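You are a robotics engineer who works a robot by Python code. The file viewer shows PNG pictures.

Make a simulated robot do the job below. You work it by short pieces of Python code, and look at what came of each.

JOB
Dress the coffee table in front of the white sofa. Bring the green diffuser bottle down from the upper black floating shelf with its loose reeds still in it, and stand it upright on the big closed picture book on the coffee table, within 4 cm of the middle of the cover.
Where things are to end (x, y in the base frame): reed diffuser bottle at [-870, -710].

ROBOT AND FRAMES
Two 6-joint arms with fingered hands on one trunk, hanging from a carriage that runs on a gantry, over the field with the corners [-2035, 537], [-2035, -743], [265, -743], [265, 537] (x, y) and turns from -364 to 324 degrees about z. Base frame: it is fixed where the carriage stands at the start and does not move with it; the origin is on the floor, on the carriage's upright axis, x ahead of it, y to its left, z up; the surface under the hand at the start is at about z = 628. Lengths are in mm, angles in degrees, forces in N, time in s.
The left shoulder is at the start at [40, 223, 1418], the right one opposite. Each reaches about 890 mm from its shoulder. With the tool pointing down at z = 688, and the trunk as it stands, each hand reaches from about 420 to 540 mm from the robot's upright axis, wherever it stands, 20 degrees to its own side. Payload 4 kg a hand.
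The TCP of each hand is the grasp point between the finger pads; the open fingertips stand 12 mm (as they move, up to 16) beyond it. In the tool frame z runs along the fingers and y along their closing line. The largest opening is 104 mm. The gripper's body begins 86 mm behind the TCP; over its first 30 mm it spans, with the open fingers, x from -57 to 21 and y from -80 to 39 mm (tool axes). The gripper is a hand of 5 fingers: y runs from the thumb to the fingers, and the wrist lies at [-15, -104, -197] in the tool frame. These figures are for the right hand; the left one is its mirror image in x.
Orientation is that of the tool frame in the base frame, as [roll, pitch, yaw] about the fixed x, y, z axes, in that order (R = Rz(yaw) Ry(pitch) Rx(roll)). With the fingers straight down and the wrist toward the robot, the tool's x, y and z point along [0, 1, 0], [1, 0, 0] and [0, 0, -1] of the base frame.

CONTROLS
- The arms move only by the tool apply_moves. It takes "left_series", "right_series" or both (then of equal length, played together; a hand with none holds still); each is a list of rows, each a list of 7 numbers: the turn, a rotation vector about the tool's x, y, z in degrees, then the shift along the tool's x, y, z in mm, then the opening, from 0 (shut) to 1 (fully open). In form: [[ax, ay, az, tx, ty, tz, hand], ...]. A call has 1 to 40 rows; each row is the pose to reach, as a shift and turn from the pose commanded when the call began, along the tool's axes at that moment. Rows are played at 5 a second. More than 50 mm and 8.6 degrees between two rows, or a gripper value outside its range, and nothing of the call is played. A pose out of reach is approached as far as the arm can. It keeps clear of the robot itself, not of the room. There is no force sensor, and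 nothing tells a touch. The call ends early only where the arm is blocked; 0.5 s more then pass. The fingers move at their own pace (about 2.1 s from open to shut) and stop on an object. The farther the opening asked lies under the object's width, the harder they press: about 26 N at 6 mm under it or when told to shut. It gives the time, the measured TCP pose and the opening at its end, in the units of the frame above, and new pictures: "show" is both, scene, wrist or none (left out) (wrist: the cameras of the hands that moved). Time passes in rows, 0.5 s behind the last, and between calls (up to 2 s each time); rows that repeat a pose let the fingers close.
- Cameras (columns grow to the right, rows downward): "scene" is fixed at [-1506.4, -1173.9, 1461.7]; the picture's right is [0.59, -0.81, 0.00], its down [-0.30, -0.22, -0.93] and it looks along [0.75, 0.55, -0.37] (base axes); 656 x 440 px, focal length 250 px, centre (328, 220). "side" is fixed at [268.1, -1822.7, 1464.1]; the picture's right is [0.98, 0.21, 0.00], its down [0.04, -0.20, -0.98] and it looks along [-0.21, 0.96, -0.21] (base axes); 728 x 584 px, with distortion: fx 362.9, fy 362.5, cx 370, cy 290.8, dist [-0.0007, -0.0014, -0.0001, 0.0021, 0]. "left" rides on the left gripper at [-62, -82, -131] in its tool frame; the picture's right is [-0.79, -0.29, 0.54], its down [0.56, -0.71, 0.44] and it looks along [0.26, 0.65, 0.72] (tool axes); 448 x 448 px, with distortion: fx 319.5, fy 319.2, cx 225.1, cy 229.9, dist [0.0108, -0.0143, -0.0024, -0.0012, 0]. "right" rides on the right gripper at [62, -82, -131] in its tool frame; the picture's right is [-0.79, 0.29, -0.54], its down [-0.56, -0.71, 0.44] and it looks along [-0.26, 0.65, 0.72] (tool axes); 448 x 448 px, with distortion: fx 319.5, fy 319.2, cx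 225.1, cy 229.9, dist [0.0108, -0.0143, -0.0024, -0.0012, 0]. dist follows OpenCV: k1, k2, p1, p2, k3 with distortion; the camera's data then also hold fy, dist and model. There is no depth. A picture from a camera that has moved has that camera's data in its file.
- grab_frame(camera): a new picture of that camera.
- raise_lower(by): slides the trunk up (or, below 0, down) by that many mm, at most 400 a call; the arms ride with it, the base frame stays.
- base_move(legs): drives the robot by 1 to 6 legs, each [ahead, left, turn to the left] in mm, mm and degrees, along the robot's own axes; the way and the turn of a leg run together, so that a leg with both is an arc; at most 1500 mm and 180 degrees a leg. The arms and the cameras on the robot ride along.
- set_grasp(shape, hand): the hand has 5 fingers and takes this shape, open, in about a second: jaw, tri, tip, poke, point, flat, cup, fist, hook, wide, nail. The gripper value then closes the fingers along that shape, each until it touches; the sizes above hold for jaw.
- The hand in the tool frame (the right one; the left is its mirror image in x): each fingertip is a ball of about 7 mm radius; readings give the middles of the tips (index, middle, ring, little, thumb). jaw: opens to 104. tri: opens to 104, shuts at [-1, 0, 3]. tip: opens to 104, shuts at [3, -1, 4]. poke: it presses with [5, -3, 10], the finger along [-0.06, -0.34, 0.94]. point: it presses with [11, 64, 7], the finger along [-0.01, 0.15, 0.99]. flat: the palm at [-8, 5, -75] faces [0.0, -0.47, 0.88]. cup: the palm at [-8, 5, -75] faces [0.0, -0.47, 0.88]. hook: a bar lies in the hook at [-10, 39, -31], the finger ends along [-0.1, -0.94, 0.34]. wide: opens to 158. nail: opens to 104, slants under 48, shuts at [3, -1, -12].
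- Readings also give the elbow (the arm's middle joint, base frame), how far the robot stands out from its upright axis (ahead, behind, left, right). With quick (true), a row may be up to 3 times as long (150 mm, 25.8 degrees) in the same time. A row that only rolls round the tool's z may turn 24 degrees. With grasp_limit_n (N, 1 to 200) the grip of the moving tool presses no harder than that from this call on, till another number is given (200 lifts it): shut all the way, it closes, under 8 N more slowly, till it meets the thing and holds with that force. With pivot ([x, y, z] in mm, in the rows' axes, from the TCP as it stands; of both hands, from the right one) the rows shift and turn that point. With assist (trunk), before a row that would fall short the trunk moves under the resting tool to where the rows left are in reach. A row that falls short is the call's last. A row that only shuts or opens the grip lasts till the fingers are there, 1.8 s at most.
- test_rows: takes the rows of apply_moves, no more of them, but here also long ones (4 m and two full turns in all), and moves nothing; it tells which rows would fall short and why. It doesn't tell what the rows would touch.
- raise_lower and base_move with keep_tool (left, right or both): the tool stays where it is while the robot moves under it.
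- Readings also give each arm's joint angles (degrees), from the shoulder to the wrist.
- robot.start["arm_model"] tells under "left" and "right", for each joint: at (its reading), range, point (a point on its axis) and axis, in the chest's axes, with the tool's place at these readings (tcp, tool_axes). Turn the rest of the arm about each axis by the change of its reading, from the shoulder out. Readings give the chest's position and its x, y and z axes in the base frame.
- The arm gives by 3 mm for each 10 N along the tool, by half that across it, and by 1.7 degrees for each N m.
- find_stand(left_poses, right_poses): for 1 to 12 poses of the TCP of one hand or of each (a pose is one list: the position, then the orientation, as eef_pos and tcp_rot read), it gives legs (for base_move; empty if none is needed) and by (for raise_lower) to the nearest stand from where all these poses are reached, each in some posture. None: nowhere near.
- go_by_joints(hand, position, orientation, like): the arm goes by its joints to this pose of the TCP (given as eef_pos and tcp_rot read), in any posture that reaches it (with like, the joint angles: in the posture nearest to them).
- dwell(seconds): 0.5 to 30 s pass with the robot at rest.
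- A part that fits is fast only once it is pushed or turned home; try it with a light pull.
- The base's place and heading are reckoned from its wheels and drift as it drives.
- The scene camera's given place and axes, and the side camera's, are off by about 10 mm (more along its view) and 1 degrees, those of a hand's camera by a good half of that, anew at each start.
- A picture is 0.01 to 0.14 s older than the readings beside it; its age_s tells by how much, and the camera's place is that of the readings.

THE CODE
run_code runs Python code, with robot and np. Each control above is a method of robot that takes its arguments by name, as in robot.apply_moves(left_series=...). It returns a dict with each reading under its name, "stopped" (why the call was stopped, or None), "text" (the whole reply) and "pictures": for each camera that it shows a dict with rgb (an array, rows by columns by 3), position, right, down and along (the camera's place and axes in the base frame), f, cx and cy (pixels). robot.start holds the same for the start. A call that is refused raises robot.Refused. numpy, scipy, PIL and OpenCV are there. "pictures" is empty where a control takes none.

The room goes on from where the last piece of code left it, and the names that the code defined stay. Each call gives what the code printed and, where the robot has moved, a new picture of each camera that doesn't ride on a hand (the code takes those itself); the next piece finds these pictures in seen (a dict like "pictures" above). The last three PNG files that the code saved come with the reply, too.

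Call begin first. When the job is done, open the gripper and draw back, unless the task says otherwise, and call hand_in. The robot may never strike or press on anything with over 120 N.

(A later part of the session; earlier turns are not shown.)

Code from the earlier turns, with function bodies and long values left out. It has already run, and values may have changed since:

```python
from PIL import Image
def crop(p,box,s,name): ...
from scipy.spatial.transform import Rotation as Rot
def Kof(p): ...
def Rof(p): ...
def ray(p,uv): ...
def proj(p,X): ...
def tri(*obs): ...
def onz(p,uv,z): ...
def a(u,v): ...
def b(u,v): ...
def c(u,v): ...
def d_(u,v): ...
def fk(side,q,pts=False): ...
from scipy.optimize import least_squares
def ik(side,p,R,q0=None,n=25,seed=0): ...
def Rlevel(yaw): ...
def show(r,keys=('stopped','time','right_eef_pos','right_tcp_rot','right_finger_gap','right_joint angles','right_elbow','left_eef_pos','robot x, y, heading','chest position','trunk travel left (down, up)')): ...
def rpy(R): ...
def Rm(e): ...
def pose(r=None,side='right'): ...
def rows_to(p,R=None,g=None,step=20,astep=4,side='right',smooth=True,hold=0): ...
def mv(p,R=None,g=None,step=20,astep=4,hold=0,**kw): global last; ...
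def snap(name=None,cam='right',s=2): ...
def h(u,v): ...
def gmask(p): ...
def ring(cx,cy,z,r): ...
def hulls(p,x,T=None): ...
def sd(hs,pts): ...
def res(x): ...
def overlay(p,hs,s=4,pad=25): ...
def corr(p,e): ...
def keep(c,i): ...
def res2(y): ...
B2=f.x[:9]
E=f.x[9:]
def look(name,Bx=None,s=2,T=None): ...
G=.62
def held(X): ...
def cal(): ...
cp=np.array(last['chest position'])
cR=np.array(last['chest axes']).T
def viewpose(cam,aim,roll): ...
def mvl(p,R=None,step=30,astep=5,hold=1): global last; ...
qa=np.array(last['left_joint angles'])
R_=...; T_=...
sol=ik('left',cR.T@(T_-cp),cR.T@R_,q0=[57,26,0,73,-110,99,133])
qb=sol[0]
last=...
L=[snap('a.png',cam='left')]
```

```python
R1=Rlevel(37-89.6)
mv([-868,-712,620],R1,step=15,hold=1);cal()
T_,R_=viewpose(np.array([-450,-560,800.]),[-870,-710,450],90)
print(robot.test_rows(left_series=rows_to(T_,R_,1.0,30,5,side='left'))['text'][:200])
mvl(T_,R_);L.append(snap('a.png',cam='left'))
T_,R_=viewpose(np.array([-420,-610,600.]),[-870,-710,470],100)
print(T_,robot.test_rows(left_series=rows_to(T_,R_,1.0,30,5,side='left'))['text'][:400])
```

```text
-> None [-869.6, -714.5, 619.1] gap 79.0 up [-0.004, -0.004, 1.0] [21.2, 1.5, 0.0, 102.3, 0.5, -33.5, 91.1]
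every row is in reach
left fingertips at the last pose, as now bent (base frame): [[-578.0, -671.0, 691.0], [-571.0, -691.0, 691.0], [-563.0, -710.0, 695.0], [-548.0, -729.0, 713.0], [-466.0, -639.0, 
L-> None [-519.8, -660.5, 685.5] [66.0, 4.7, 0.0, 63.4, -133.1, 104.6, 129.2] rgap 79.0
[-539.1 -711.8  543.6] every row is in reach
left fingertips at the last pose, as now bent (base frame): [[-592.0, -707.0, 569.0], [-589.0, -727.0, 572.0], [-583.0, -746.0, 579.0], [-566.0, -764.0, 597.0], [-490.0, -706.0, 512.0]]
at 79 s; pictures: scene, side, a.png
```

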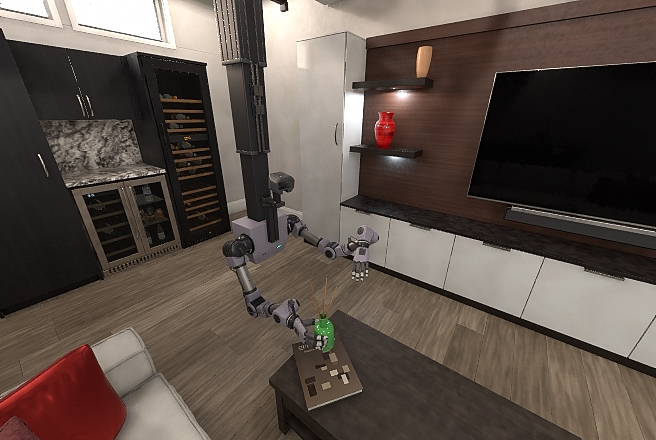

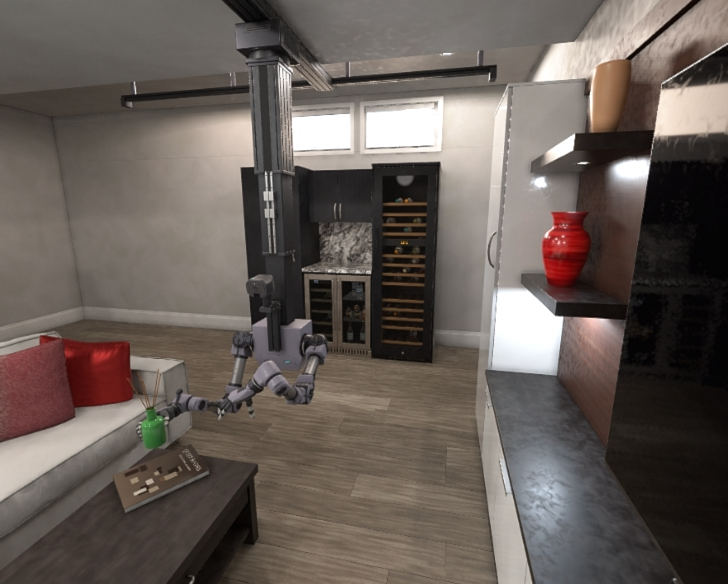

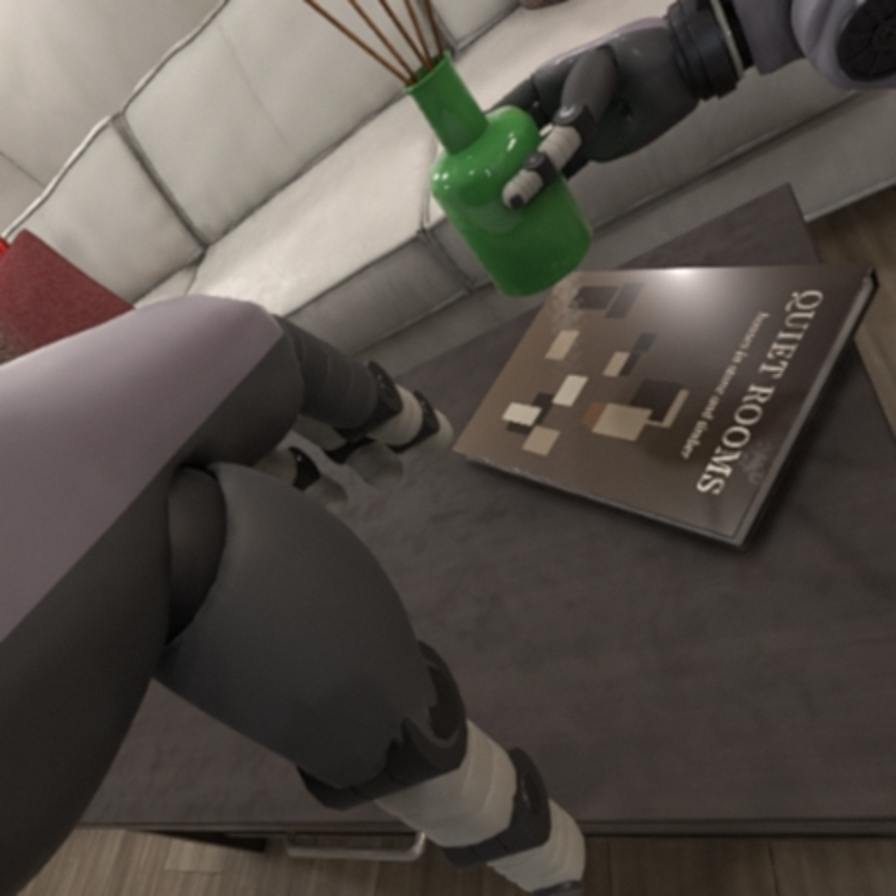

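```python
mvl(T_,R_);L.append(snap('a.png',cam='left'))
crop(L[1],(210,110,448,290),5,'b.png')
crop(L[2],(200,60,448,260),5,'c.png')
PR=snap();RP=pose()
```

```text
L-> None [-538.6, -711.0, 543.8] [54.5, 5.7, 0.0, 42.1, -109.3, 81.4, 89.4] rgap 79.1
at 82 s; pictures: scene, side, a.png, b.png, c.png
```

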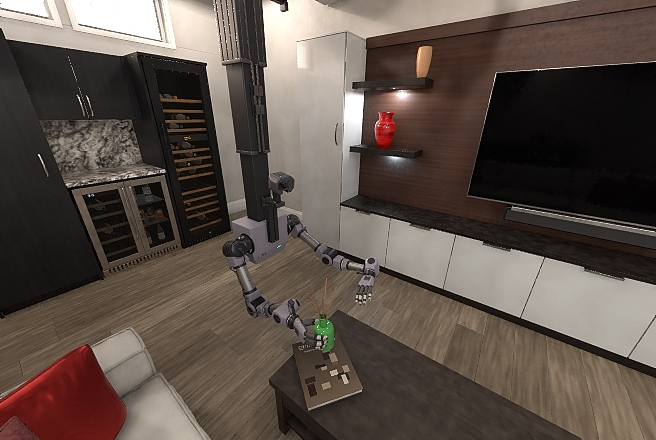

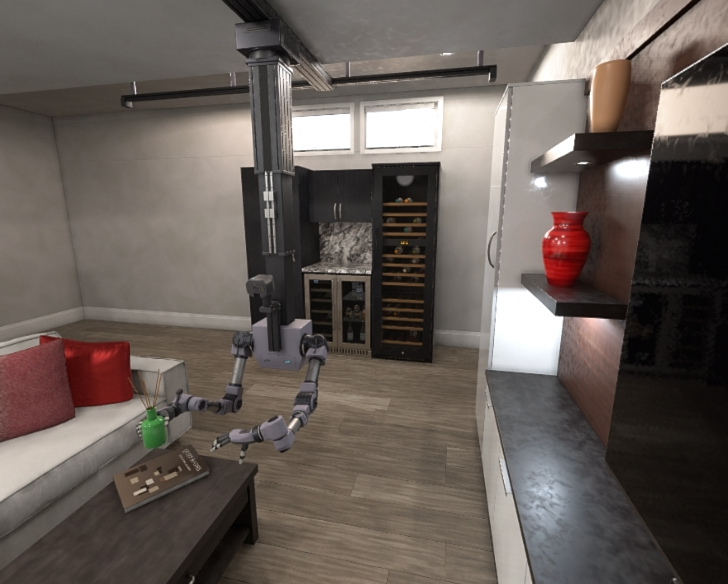

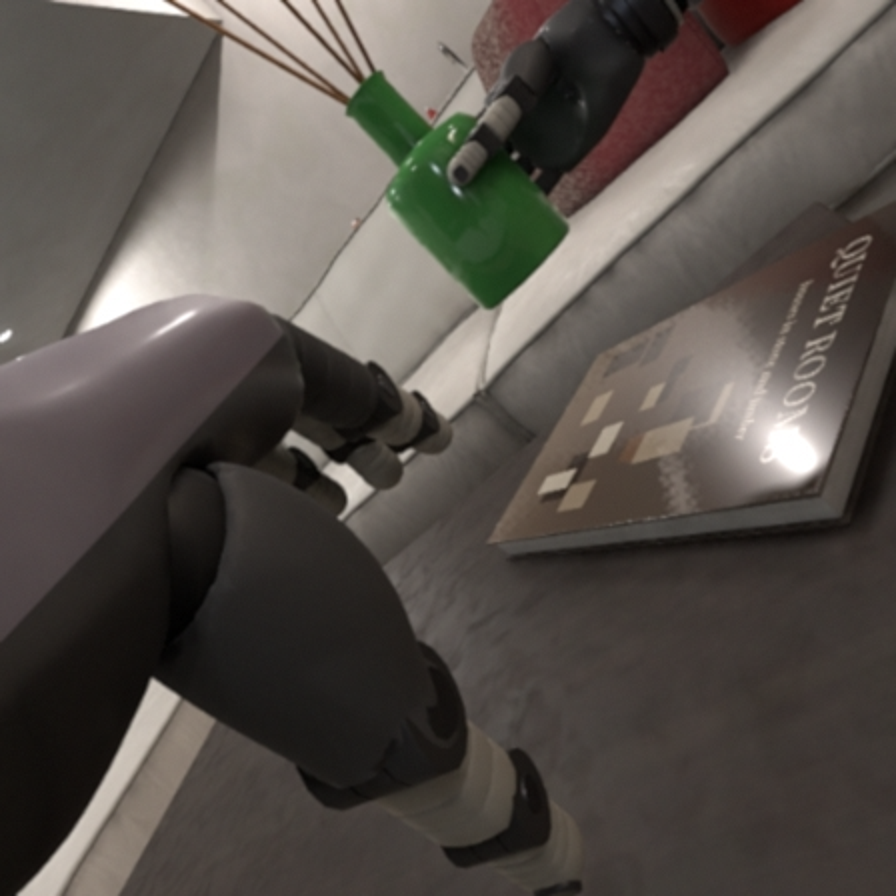

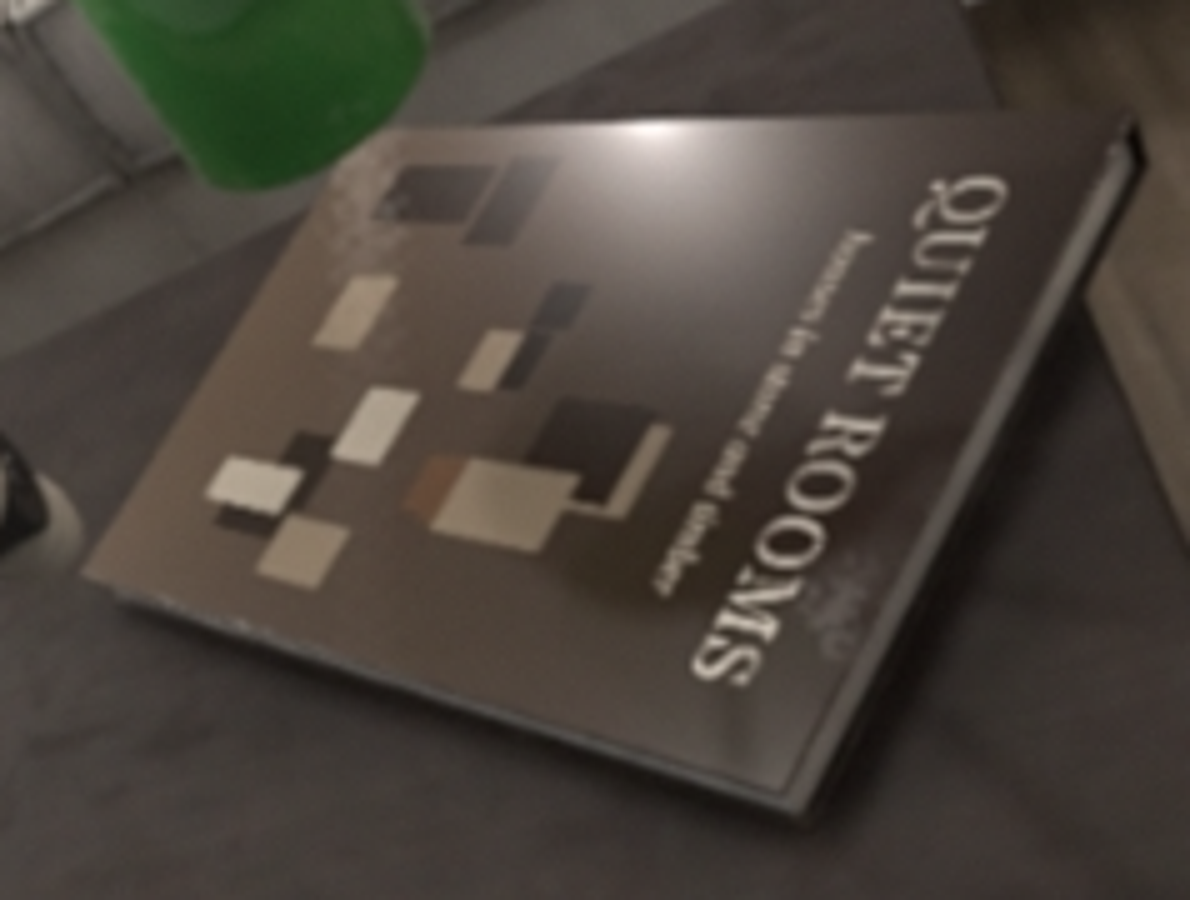

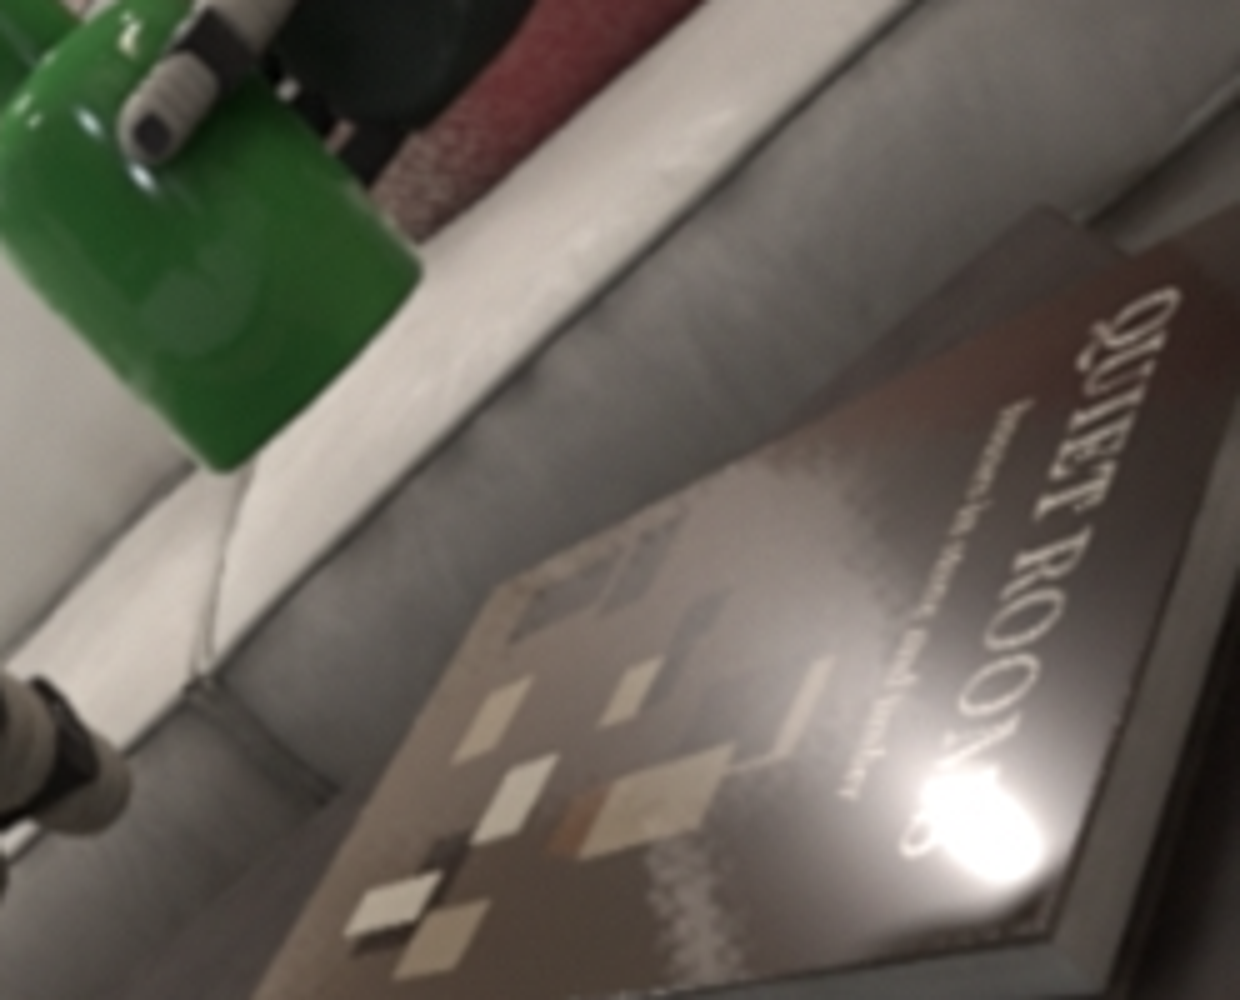

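```python
f1=lambda u,v:(210+u/5-.4,110+v/5-.4);f2=lambda u,v:(200+u/5-.4,60+v/5-.4)
fe=[((625,367),(356,312),(493,720)),((679,377),(491,360),(633,692)),((636,402),(376,426),(515,800)),((591,426),(254,486),(393,905)),((611,445),(303,552),(441,940)),((688,421),(502,504),(657,800))]
FX=[]
for a0,a1,a2 in fe:
    X,e=tri((L[0],h(*a0)),(L[1],f1(*a1)),(L[2],f2(*a2)));FX.append(X);print(X,e)
zb=np.mean(FX,0)[2];print('cover z',zb)
SE=tri((L[0],h(527,463)),(L[1],f1(83,575)),(L[2],h(488,541)));NE=tri((L[0],h(803,503)),(L[1],f1(783,792)),(L[2],h(822,495)));SW=tri((L[0],h(623,309)),(L[2],h(598,355)));NW=onz(L[1],f1(1130,112),zb)
print(SE,NE,SW,NW);print('mid',(SE[0]+NW)/2,(NE[0]+onz(L[0],h(623,309),zb))/2)
def bT(y):
    Rb=Rot.from_rotvec(np.radians([y[3],y[4],0])).as_matrix();return lambda X:X@Rb.T+y[:3]
shape=np.r_[0,0,0,40.3,93.5,101.5,35,16,154]
def edgepts(p,y,thr=3):
    c=gmask(p)[1];d=sd(hulls(p,shape,bT(y)),c);return c[np.abs(d)<thr]
def fitb(views,y0,free_shape=False):
    y=np.array(y0,float)
    for thr in (30,4,2):
        cs_=[edgepts(p,y,thr)[::2] for p in views]
        def rs(y): return np.concatenate([sd(hulls(p,shape,bT(y)),c)-.3 for p,c in zip(views,cs_)])
        f=least_squares(rs,y,loss='cauchy',f_scale=max(.6,thr/8),jac=lambda y:np.array([(rs(y+e*.3)-rs(y-e*.3))/.6 for e in np.eye(5)]).T,max_nfev=30);y=f.x
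    return y,np.median(np.abs(f.fun))
y,m=fitb([L[1],L[2]],[-870,-708,543,0,0]);print('left only',y,m)
y2,m=fitb([corr(PR,E)],[-870,-708,543,0,0]);print('right only',y2,m)
print('tcp',RP[0],RP[1][:,0].round(3).tolist())
o=Image.new('RGB',(1200,1000))
o.paste(overlay(L[1],hulls(L[1],shape,bT(y))),(0,0));o.paste(overlay(L[2],hulls(L[2],shape,bT(y))),(600,0))
o.paste(overlay(PR,hulls(corr(PR,E),shape,bT(y2)),s=1),(0,500));o.paste(overlay(PR,hulls(corr(PR,E),shape,bT(y)),s=1),(600,500));o.save('a.png')
```

```text
[-931.7 -778.1  412.5] [2.0, 1.5, 0.6]
[-876.  -723.8  411.4] [1.6, 1.2, 0.6]
[-866.9 -770.5  411.6] [2.1, 1.5, 0.7]
[-861.  -822.9  411.7] [2.2, 1.7, 0.9]
[-819.8 -801.2  411.2] [2.3, 1.7, 0.8]
[-808.1 -723.2  411.6] [2.0, 1.6, 1.0]
cover z 411.68016383872947
(array([-847.1, -902.6,  413.3]), [1.2, 1.6, 1.6]) (array([-681.4, -654.7,  405.2]), [1.4, 0.9, 0.7]) (array([-1053.4,  -775.6,   410.6]), [0.9, 0.9]) [-868.7 -525.2  411.7]
mid [-857.9 -713.9  412.5] [-866.6 -714.5  408.4]
left only [-866.3 -717.8  544.3   -0.7   -7.2] 0.476183651221903
right only [-873.6 -708.7  545.9    4.    -2.4] 0.5141971048916617
tcp [-869.4 -714.   619.4] [0.003, 0.004, 1.0]
at 82 s; pictures: a.png
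```

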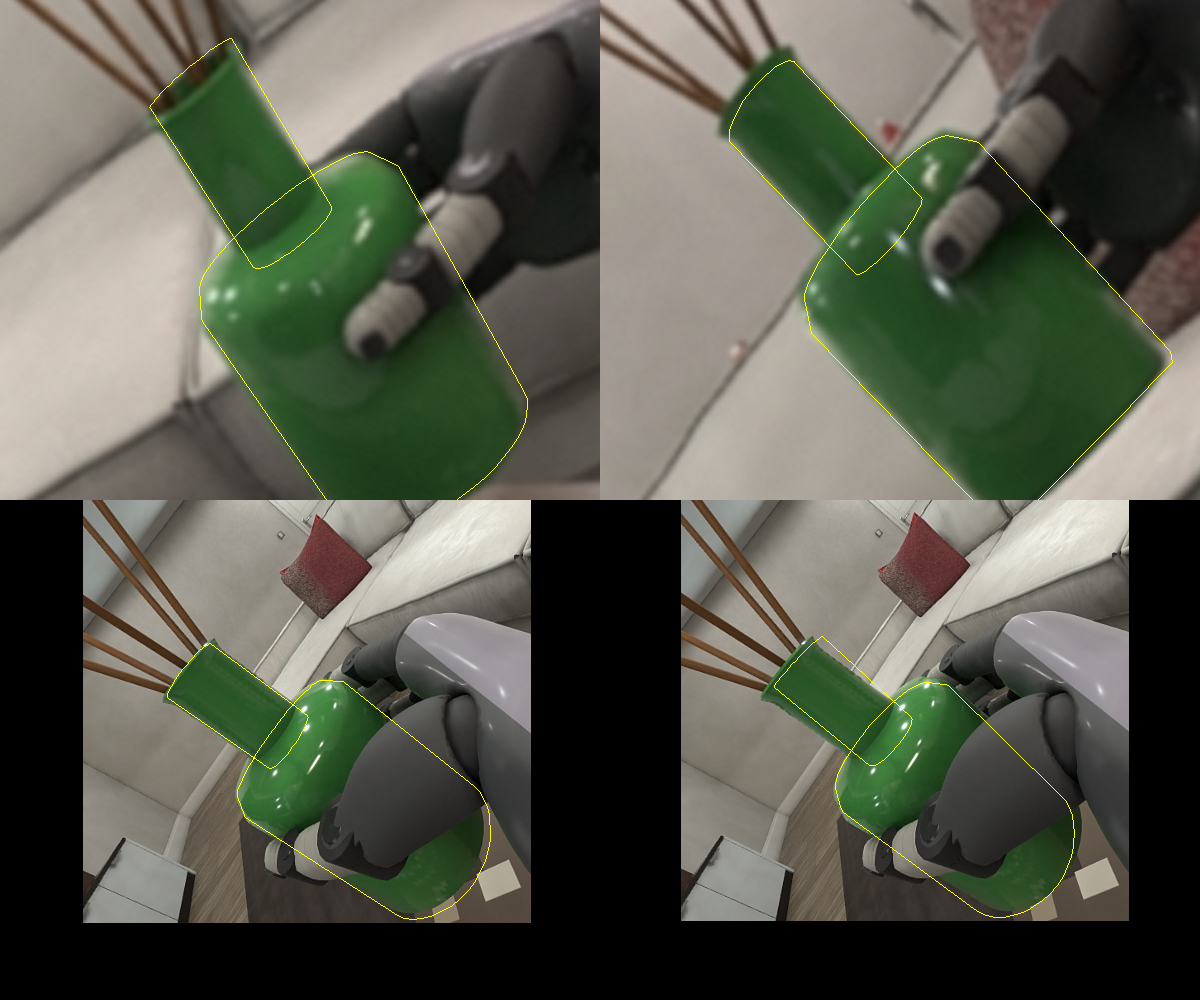

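```python
def fitj(lv,rv,y0):
    y=np.array(y0,float)
    def ys(y): return [np.r_[y[:3]+y[5:8],y[3:5]]]*len(lv)+[y[:5]]*len(rv)
    views=lv+rv
    for thr in (12,4,2.5):
        cs_=[edgepts(p,yy,thr)[::2] for p,yy in zip(views,ys(y))]
        def rs(y): return np.concatenate([sd(hulls(p,shape,bT(yy)),c)-.3 for p,c,yy in zip(views,cs_,ys(y))]+[y[5:8]/5])
        f=least_squares(rs,y,loss='cauchy',f_scale=max(.7,thr/6),jac=lambda y:np.array([(rs(y+e*.3)-rs(y-e*.3))/.6 for e in np.eye(8)]).T,max_nfev=30);y=f.x
    o=Image.new('RGB',(1500,600))
    for i,(p,yy) in enumerate(zip(views,ys(y))):
        hs=hulls(p,shape,bT(yy));s=3 if i<len(lv) else 1
        o.paste(overlay(p,hs,s=s).crop((50,0,550,500)),(500*i,0))
    o.save('a.png')
    return y,np.median(np.abs(f.fun))
shape=np.r_[0,0,0,40.,92.5,101,34.5,16,154]
y,m=fitj([L[1],L[2]],[corr(PR,E)],[-872,-710,545,0,-2.4,0,0,0]);print(y,m)
```

```text
[-873.2 -713.6  545.9    0.    -2.7    4.5   -1.8   -0.5] 0.850414612150371
at 82 s; pictures: a.png
```

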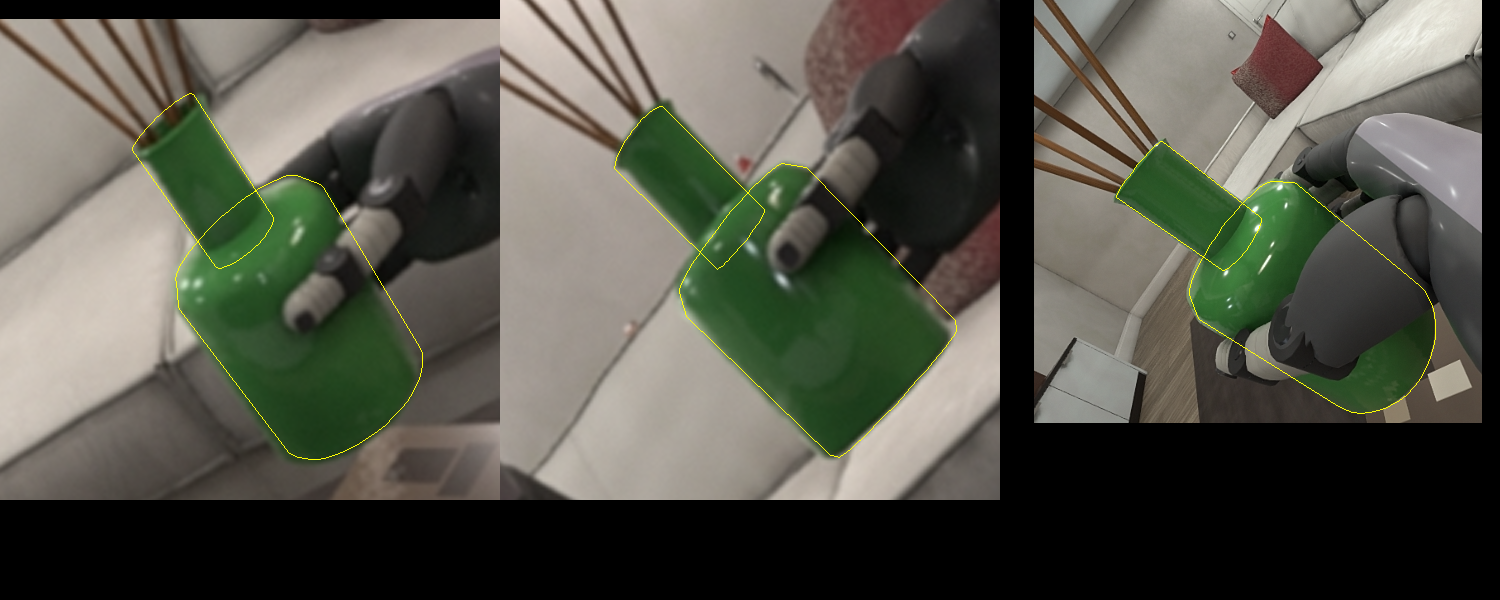

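```python
R2=Rot.from_rotvec([0,np.radians(2.6),0]).as_matrix()@RP[1]
mv([-864,-711,511],R2,step=10,hold=2);print(last['right_elbow'])
L.append(snap('b.png',cam='left'));PR=snap('c.png')
y,m=fitj([L[-1]],[corr(PR,E)],[-871,-710.5,437,0,0,4.5,-1.8,-.5]);print(y,m)
```

```text
-> None [-863.4, -709.8, 512.2] gap 79.6 up [0.045, 0.004, 0.999] [14.8, 0.4, 0.0, 90.5, -0.3, -15.1, 88.1]
[-844.0, -185.5, 443.1]
[-868.9 -707.5  437.    -0.6   -1.2   -5.4   -7.3   -0.3] 0.4842965925179048
at 86 s; pictures: scene, side, b.png, c.png, a.png
```

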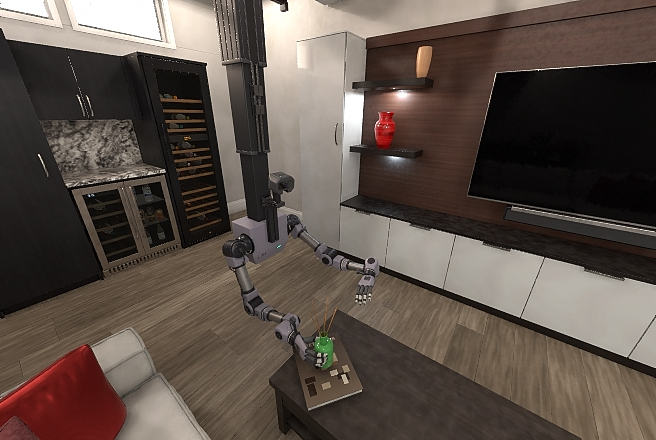

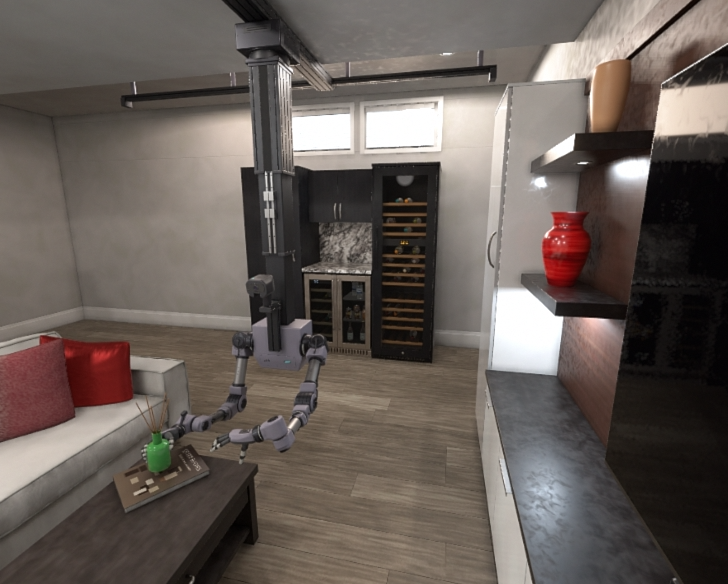

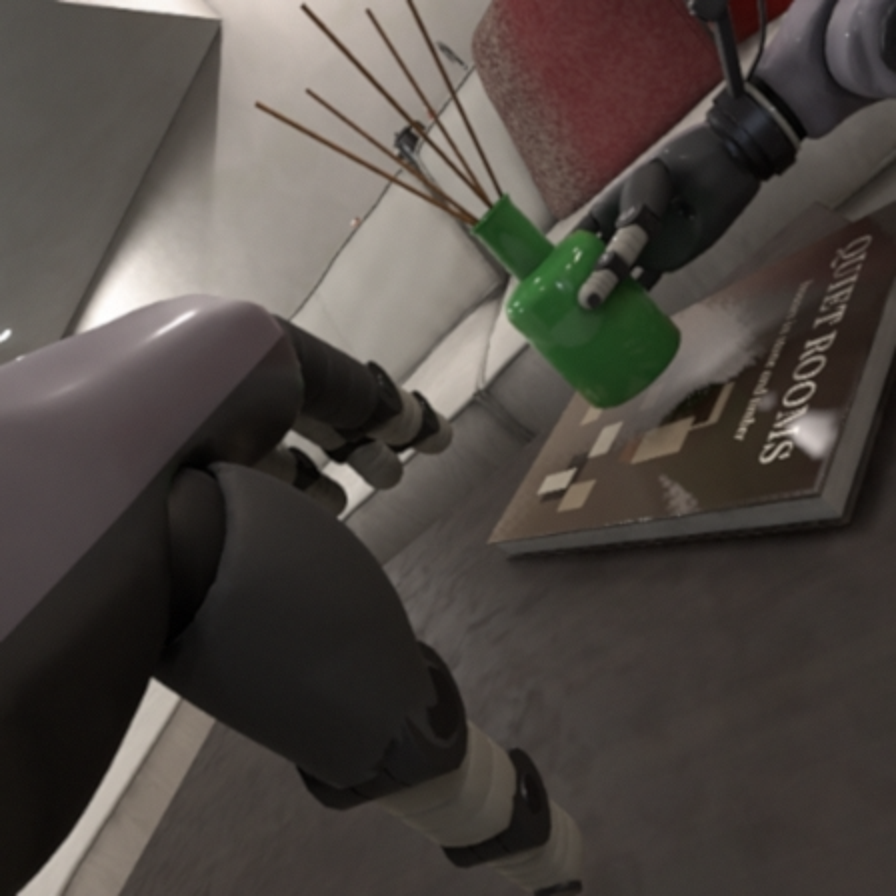

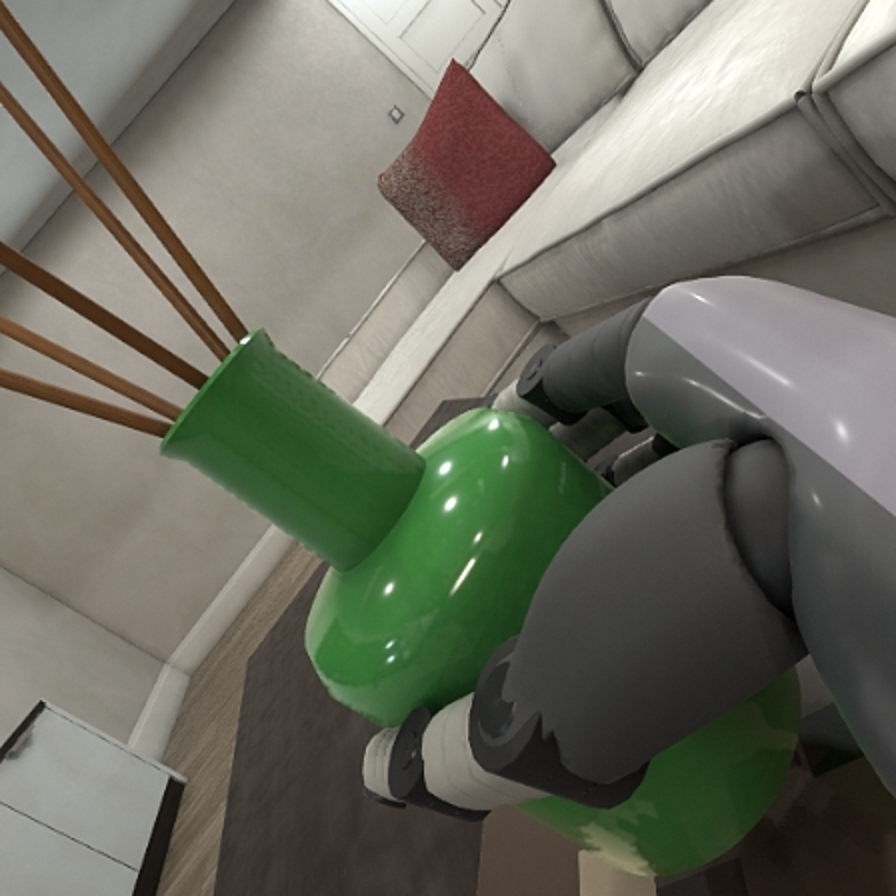

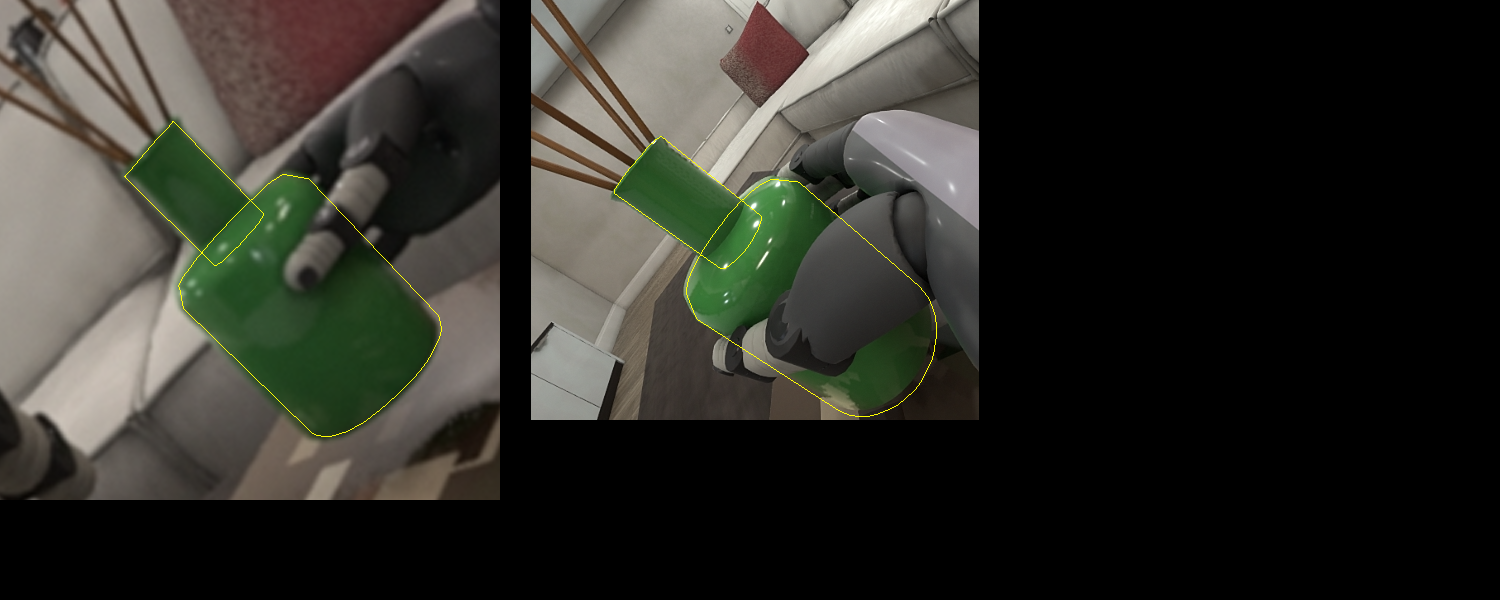

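```python
def step(dw,n=1,hold=1,g=None):
    global last
    d=R2.T@np.array(dw,float);g=G if g is None else g
    s=(1-np.cos(np.pi*np.arange(1,n+1)/n))/2
    rows=[[0,0,0]+(d*k).tolist()+[g] for k in s];last=robot.apply_moves(right_series=rows+[rows[-1]]*hold);return last
def neck(p,box):
    im=p['rgb'].astype(float);w=np.clip((im[...,1]-np.maximum(im[...,0],im[...,2])-6)/14,0,1)[box[1]:box[3],box[0]:box[2]]
    yy,xx=np.mgrid[box[1]:box[3],box[0]:box[2]];return np.array([(w*xx).sum(),(w*yy).sum()])/w.sum()
def track(tag):
    pl=snap(cam='left');pr=snap()
    print(tag,last['stopped'],last['right_eef_pos'],last['right_finger_gap'],'L',neck(pl,(220,80,370,240)).round(2).tolist(),'R',neck(pr,(60,140,170,260)).round(2).tolist());return pl,pr
track(0)
step([0,0,-16],n=6);track(-16)
step([0,0,-3]);track(-19)
step([0,0,-2]);track(-21)
step([0,0,-2]);pl,pr=track(-23)
crop(pl,(220,80,420,260),5,'a.png')
```

```text
0 None [-863.4, -709.8, 512.2] 79.6 L [288.24, 154.51] R [131.86, 216.7]
-16 None [-862.6, -711.4, 495.3] 79.5 L [296.2, 161.79] R [131.68, 216.9]
-19 None [-863.1, -711.0, 491.8] 79.0 L [297.3, 162.91] R [132.17, 216.43]
-21 None [-863.9, -709.2, 490.7] 78.9 L [298.46, 163.62] R [132.33, 216.33]
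-23 None [-864.2, -709.6, 487.8] 79.0 L [299.64, 164.78] R [132.37, 216.8]
at 91 s; pictures: scene, side, a.png
```

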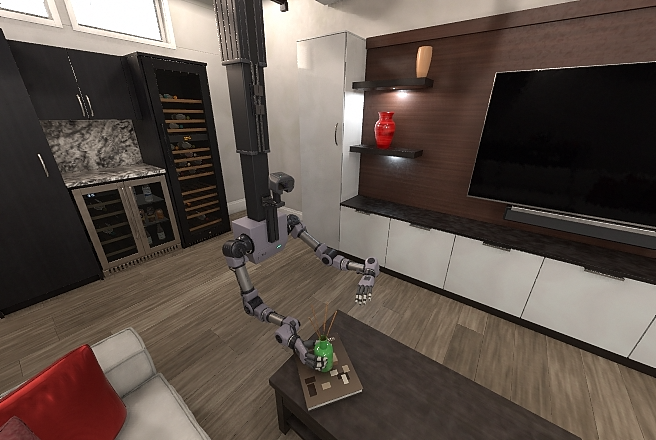

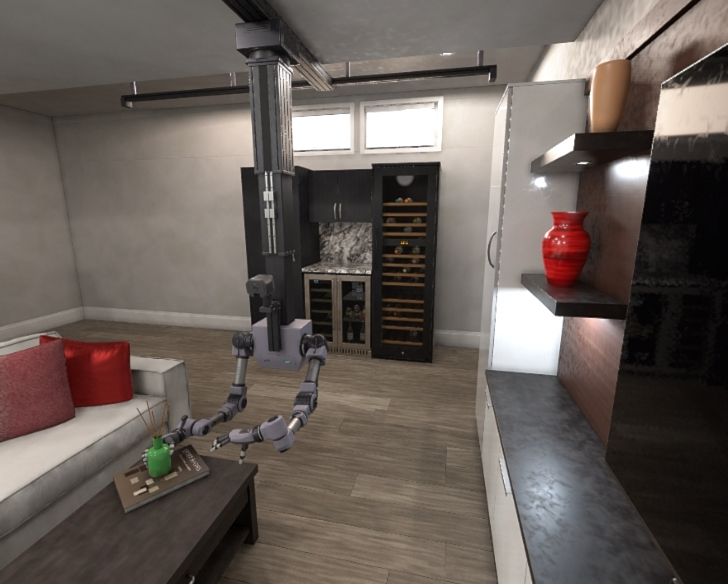

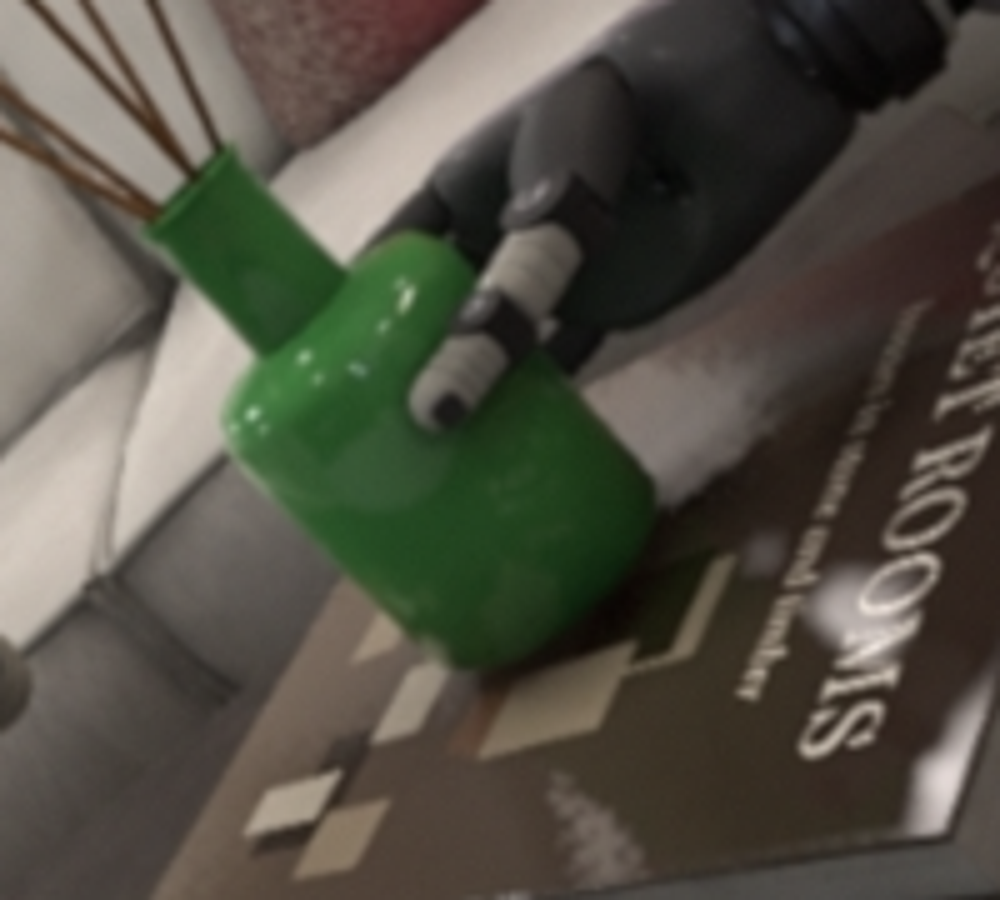

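```python
prev=neck(pl,(220,80,370,240));tot=-23;slow=0
for i in range(5):
    step([0,0,-1.5]);tot-=1.5;pl,pr=track(tot)
    cur=neck(pl,(220,80,370,240));d=(cur-prev)@np.array([.73,.68]);prev=cur;print('   px',round(d,2))
    slow=slow+1 if d<.6 else 0
    if slow>=2: break
crop(pl,(220,80,420,260),5,'a.png');crop(pr,(0,0,448,448),2,'b.png')
```

```text
-24.5 None [-863.4, -710.7, 485.9] 79.5 L [300.05, 165.37] R [132.16, 216.07]
   px 0.7
-26.0 None [-863.4, -709.9, 484.7] 79.6 L [301.29, 166.07] R [132.14, 216.4]
   px 1.37
-27.5 None [-863.8, -709.8, 483.5] 79.6 L [301.99, 166.35] R [131.99, 216.68]
   px 0.7
-29.0 None [-863.4, -710.1, 482.3] 79.2 L [301.6, 166.86] R [131.8, 216.38]
   px 0.06
-30.5 None [-863.8, -710.1, 481.0] 78.8 L [302.48, 167.43] R [131.39, 215.78]
   px 1.03
at 95 s; pictures: scene, side, a.png, b.png
```

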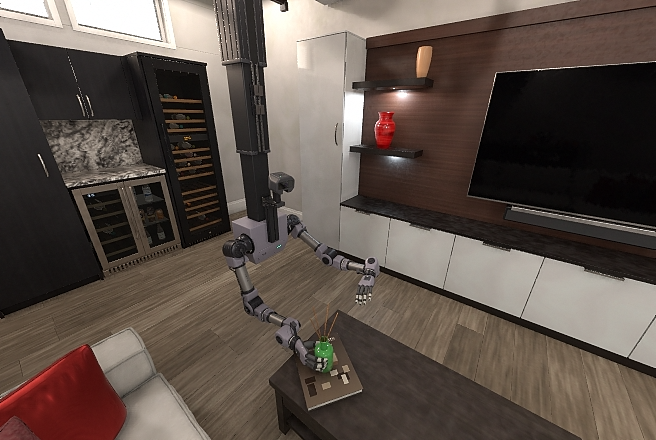

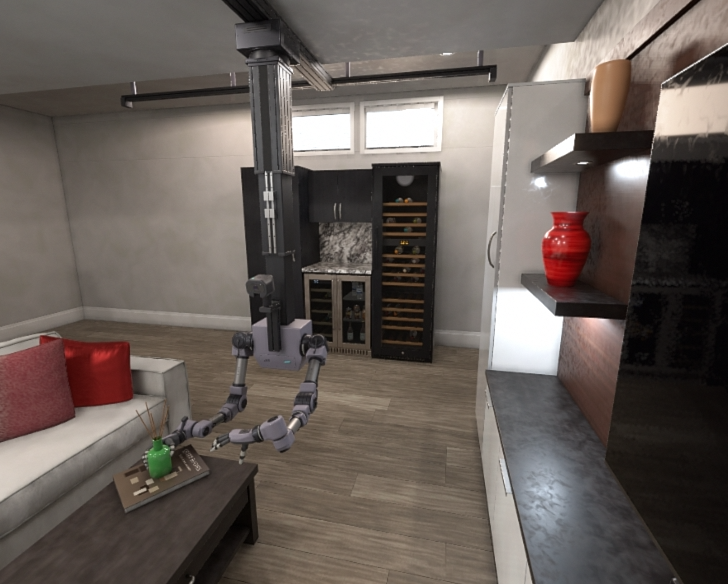

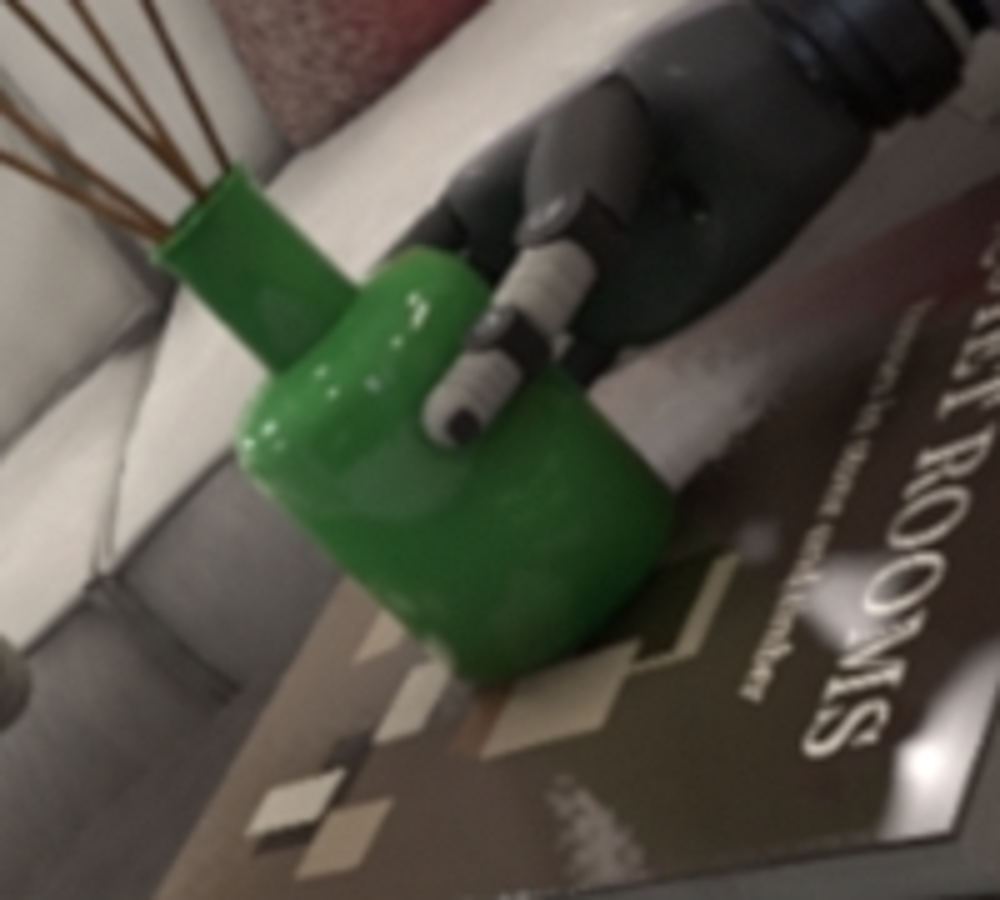

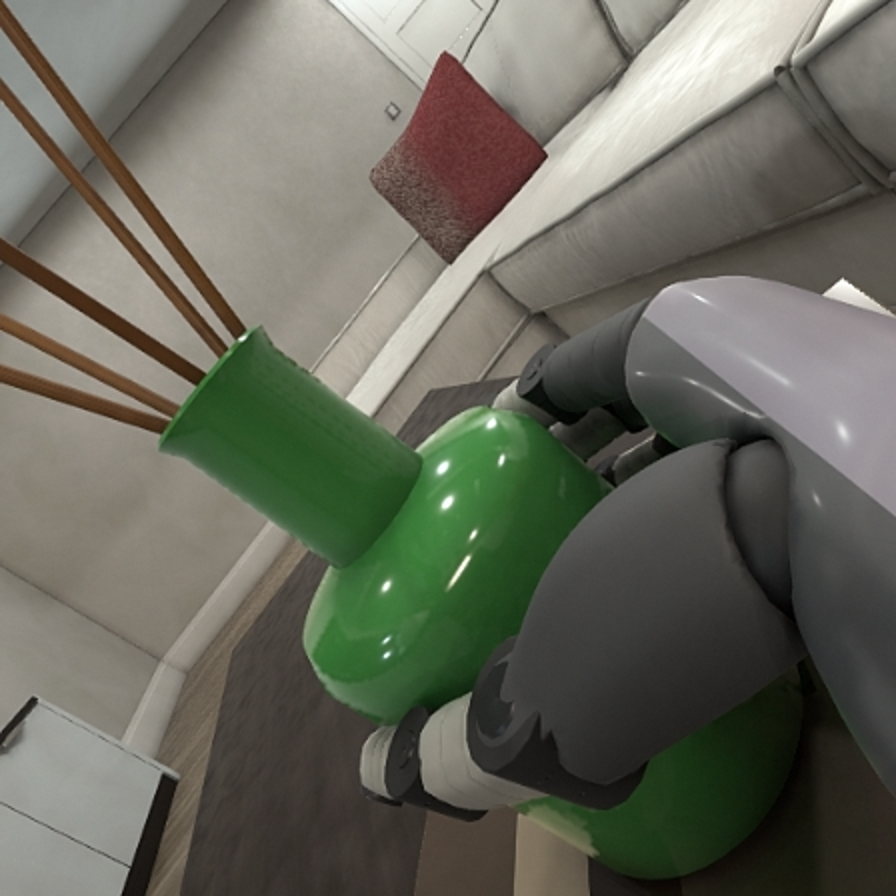

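```python
for i in range(2):
    step([0,0,-1.5]);tot-=1.5;pl,pr=track(tot)
    cur=neck(pl,(220,80,370,240));d=(cur-prev)@np.array([.73,.68]);prev=cur;print('   px',round(d,2),pose()[1][:,0].round(3).tolist())
crop(pl,(220,80,420,260),5,'a.png');crop(pr,(0,0,448,448),2,'b.png')
```

```text
-32.0 None [-863.6, -710.8, 481.8] 78.7 L [303.0, 167.71] R [130.77, 215.51]
   px 0.56 [0.047, 0.003, 0.999]
-33.5 None [-863.5, -711.1, 481.4] 78.7 L [302.81, 167.9] R [130.34, 215.83]
   px -0.01 [0.045, 0.003, 0.999]
at 97 s; pictures: scene, side, a.png, b.png
```

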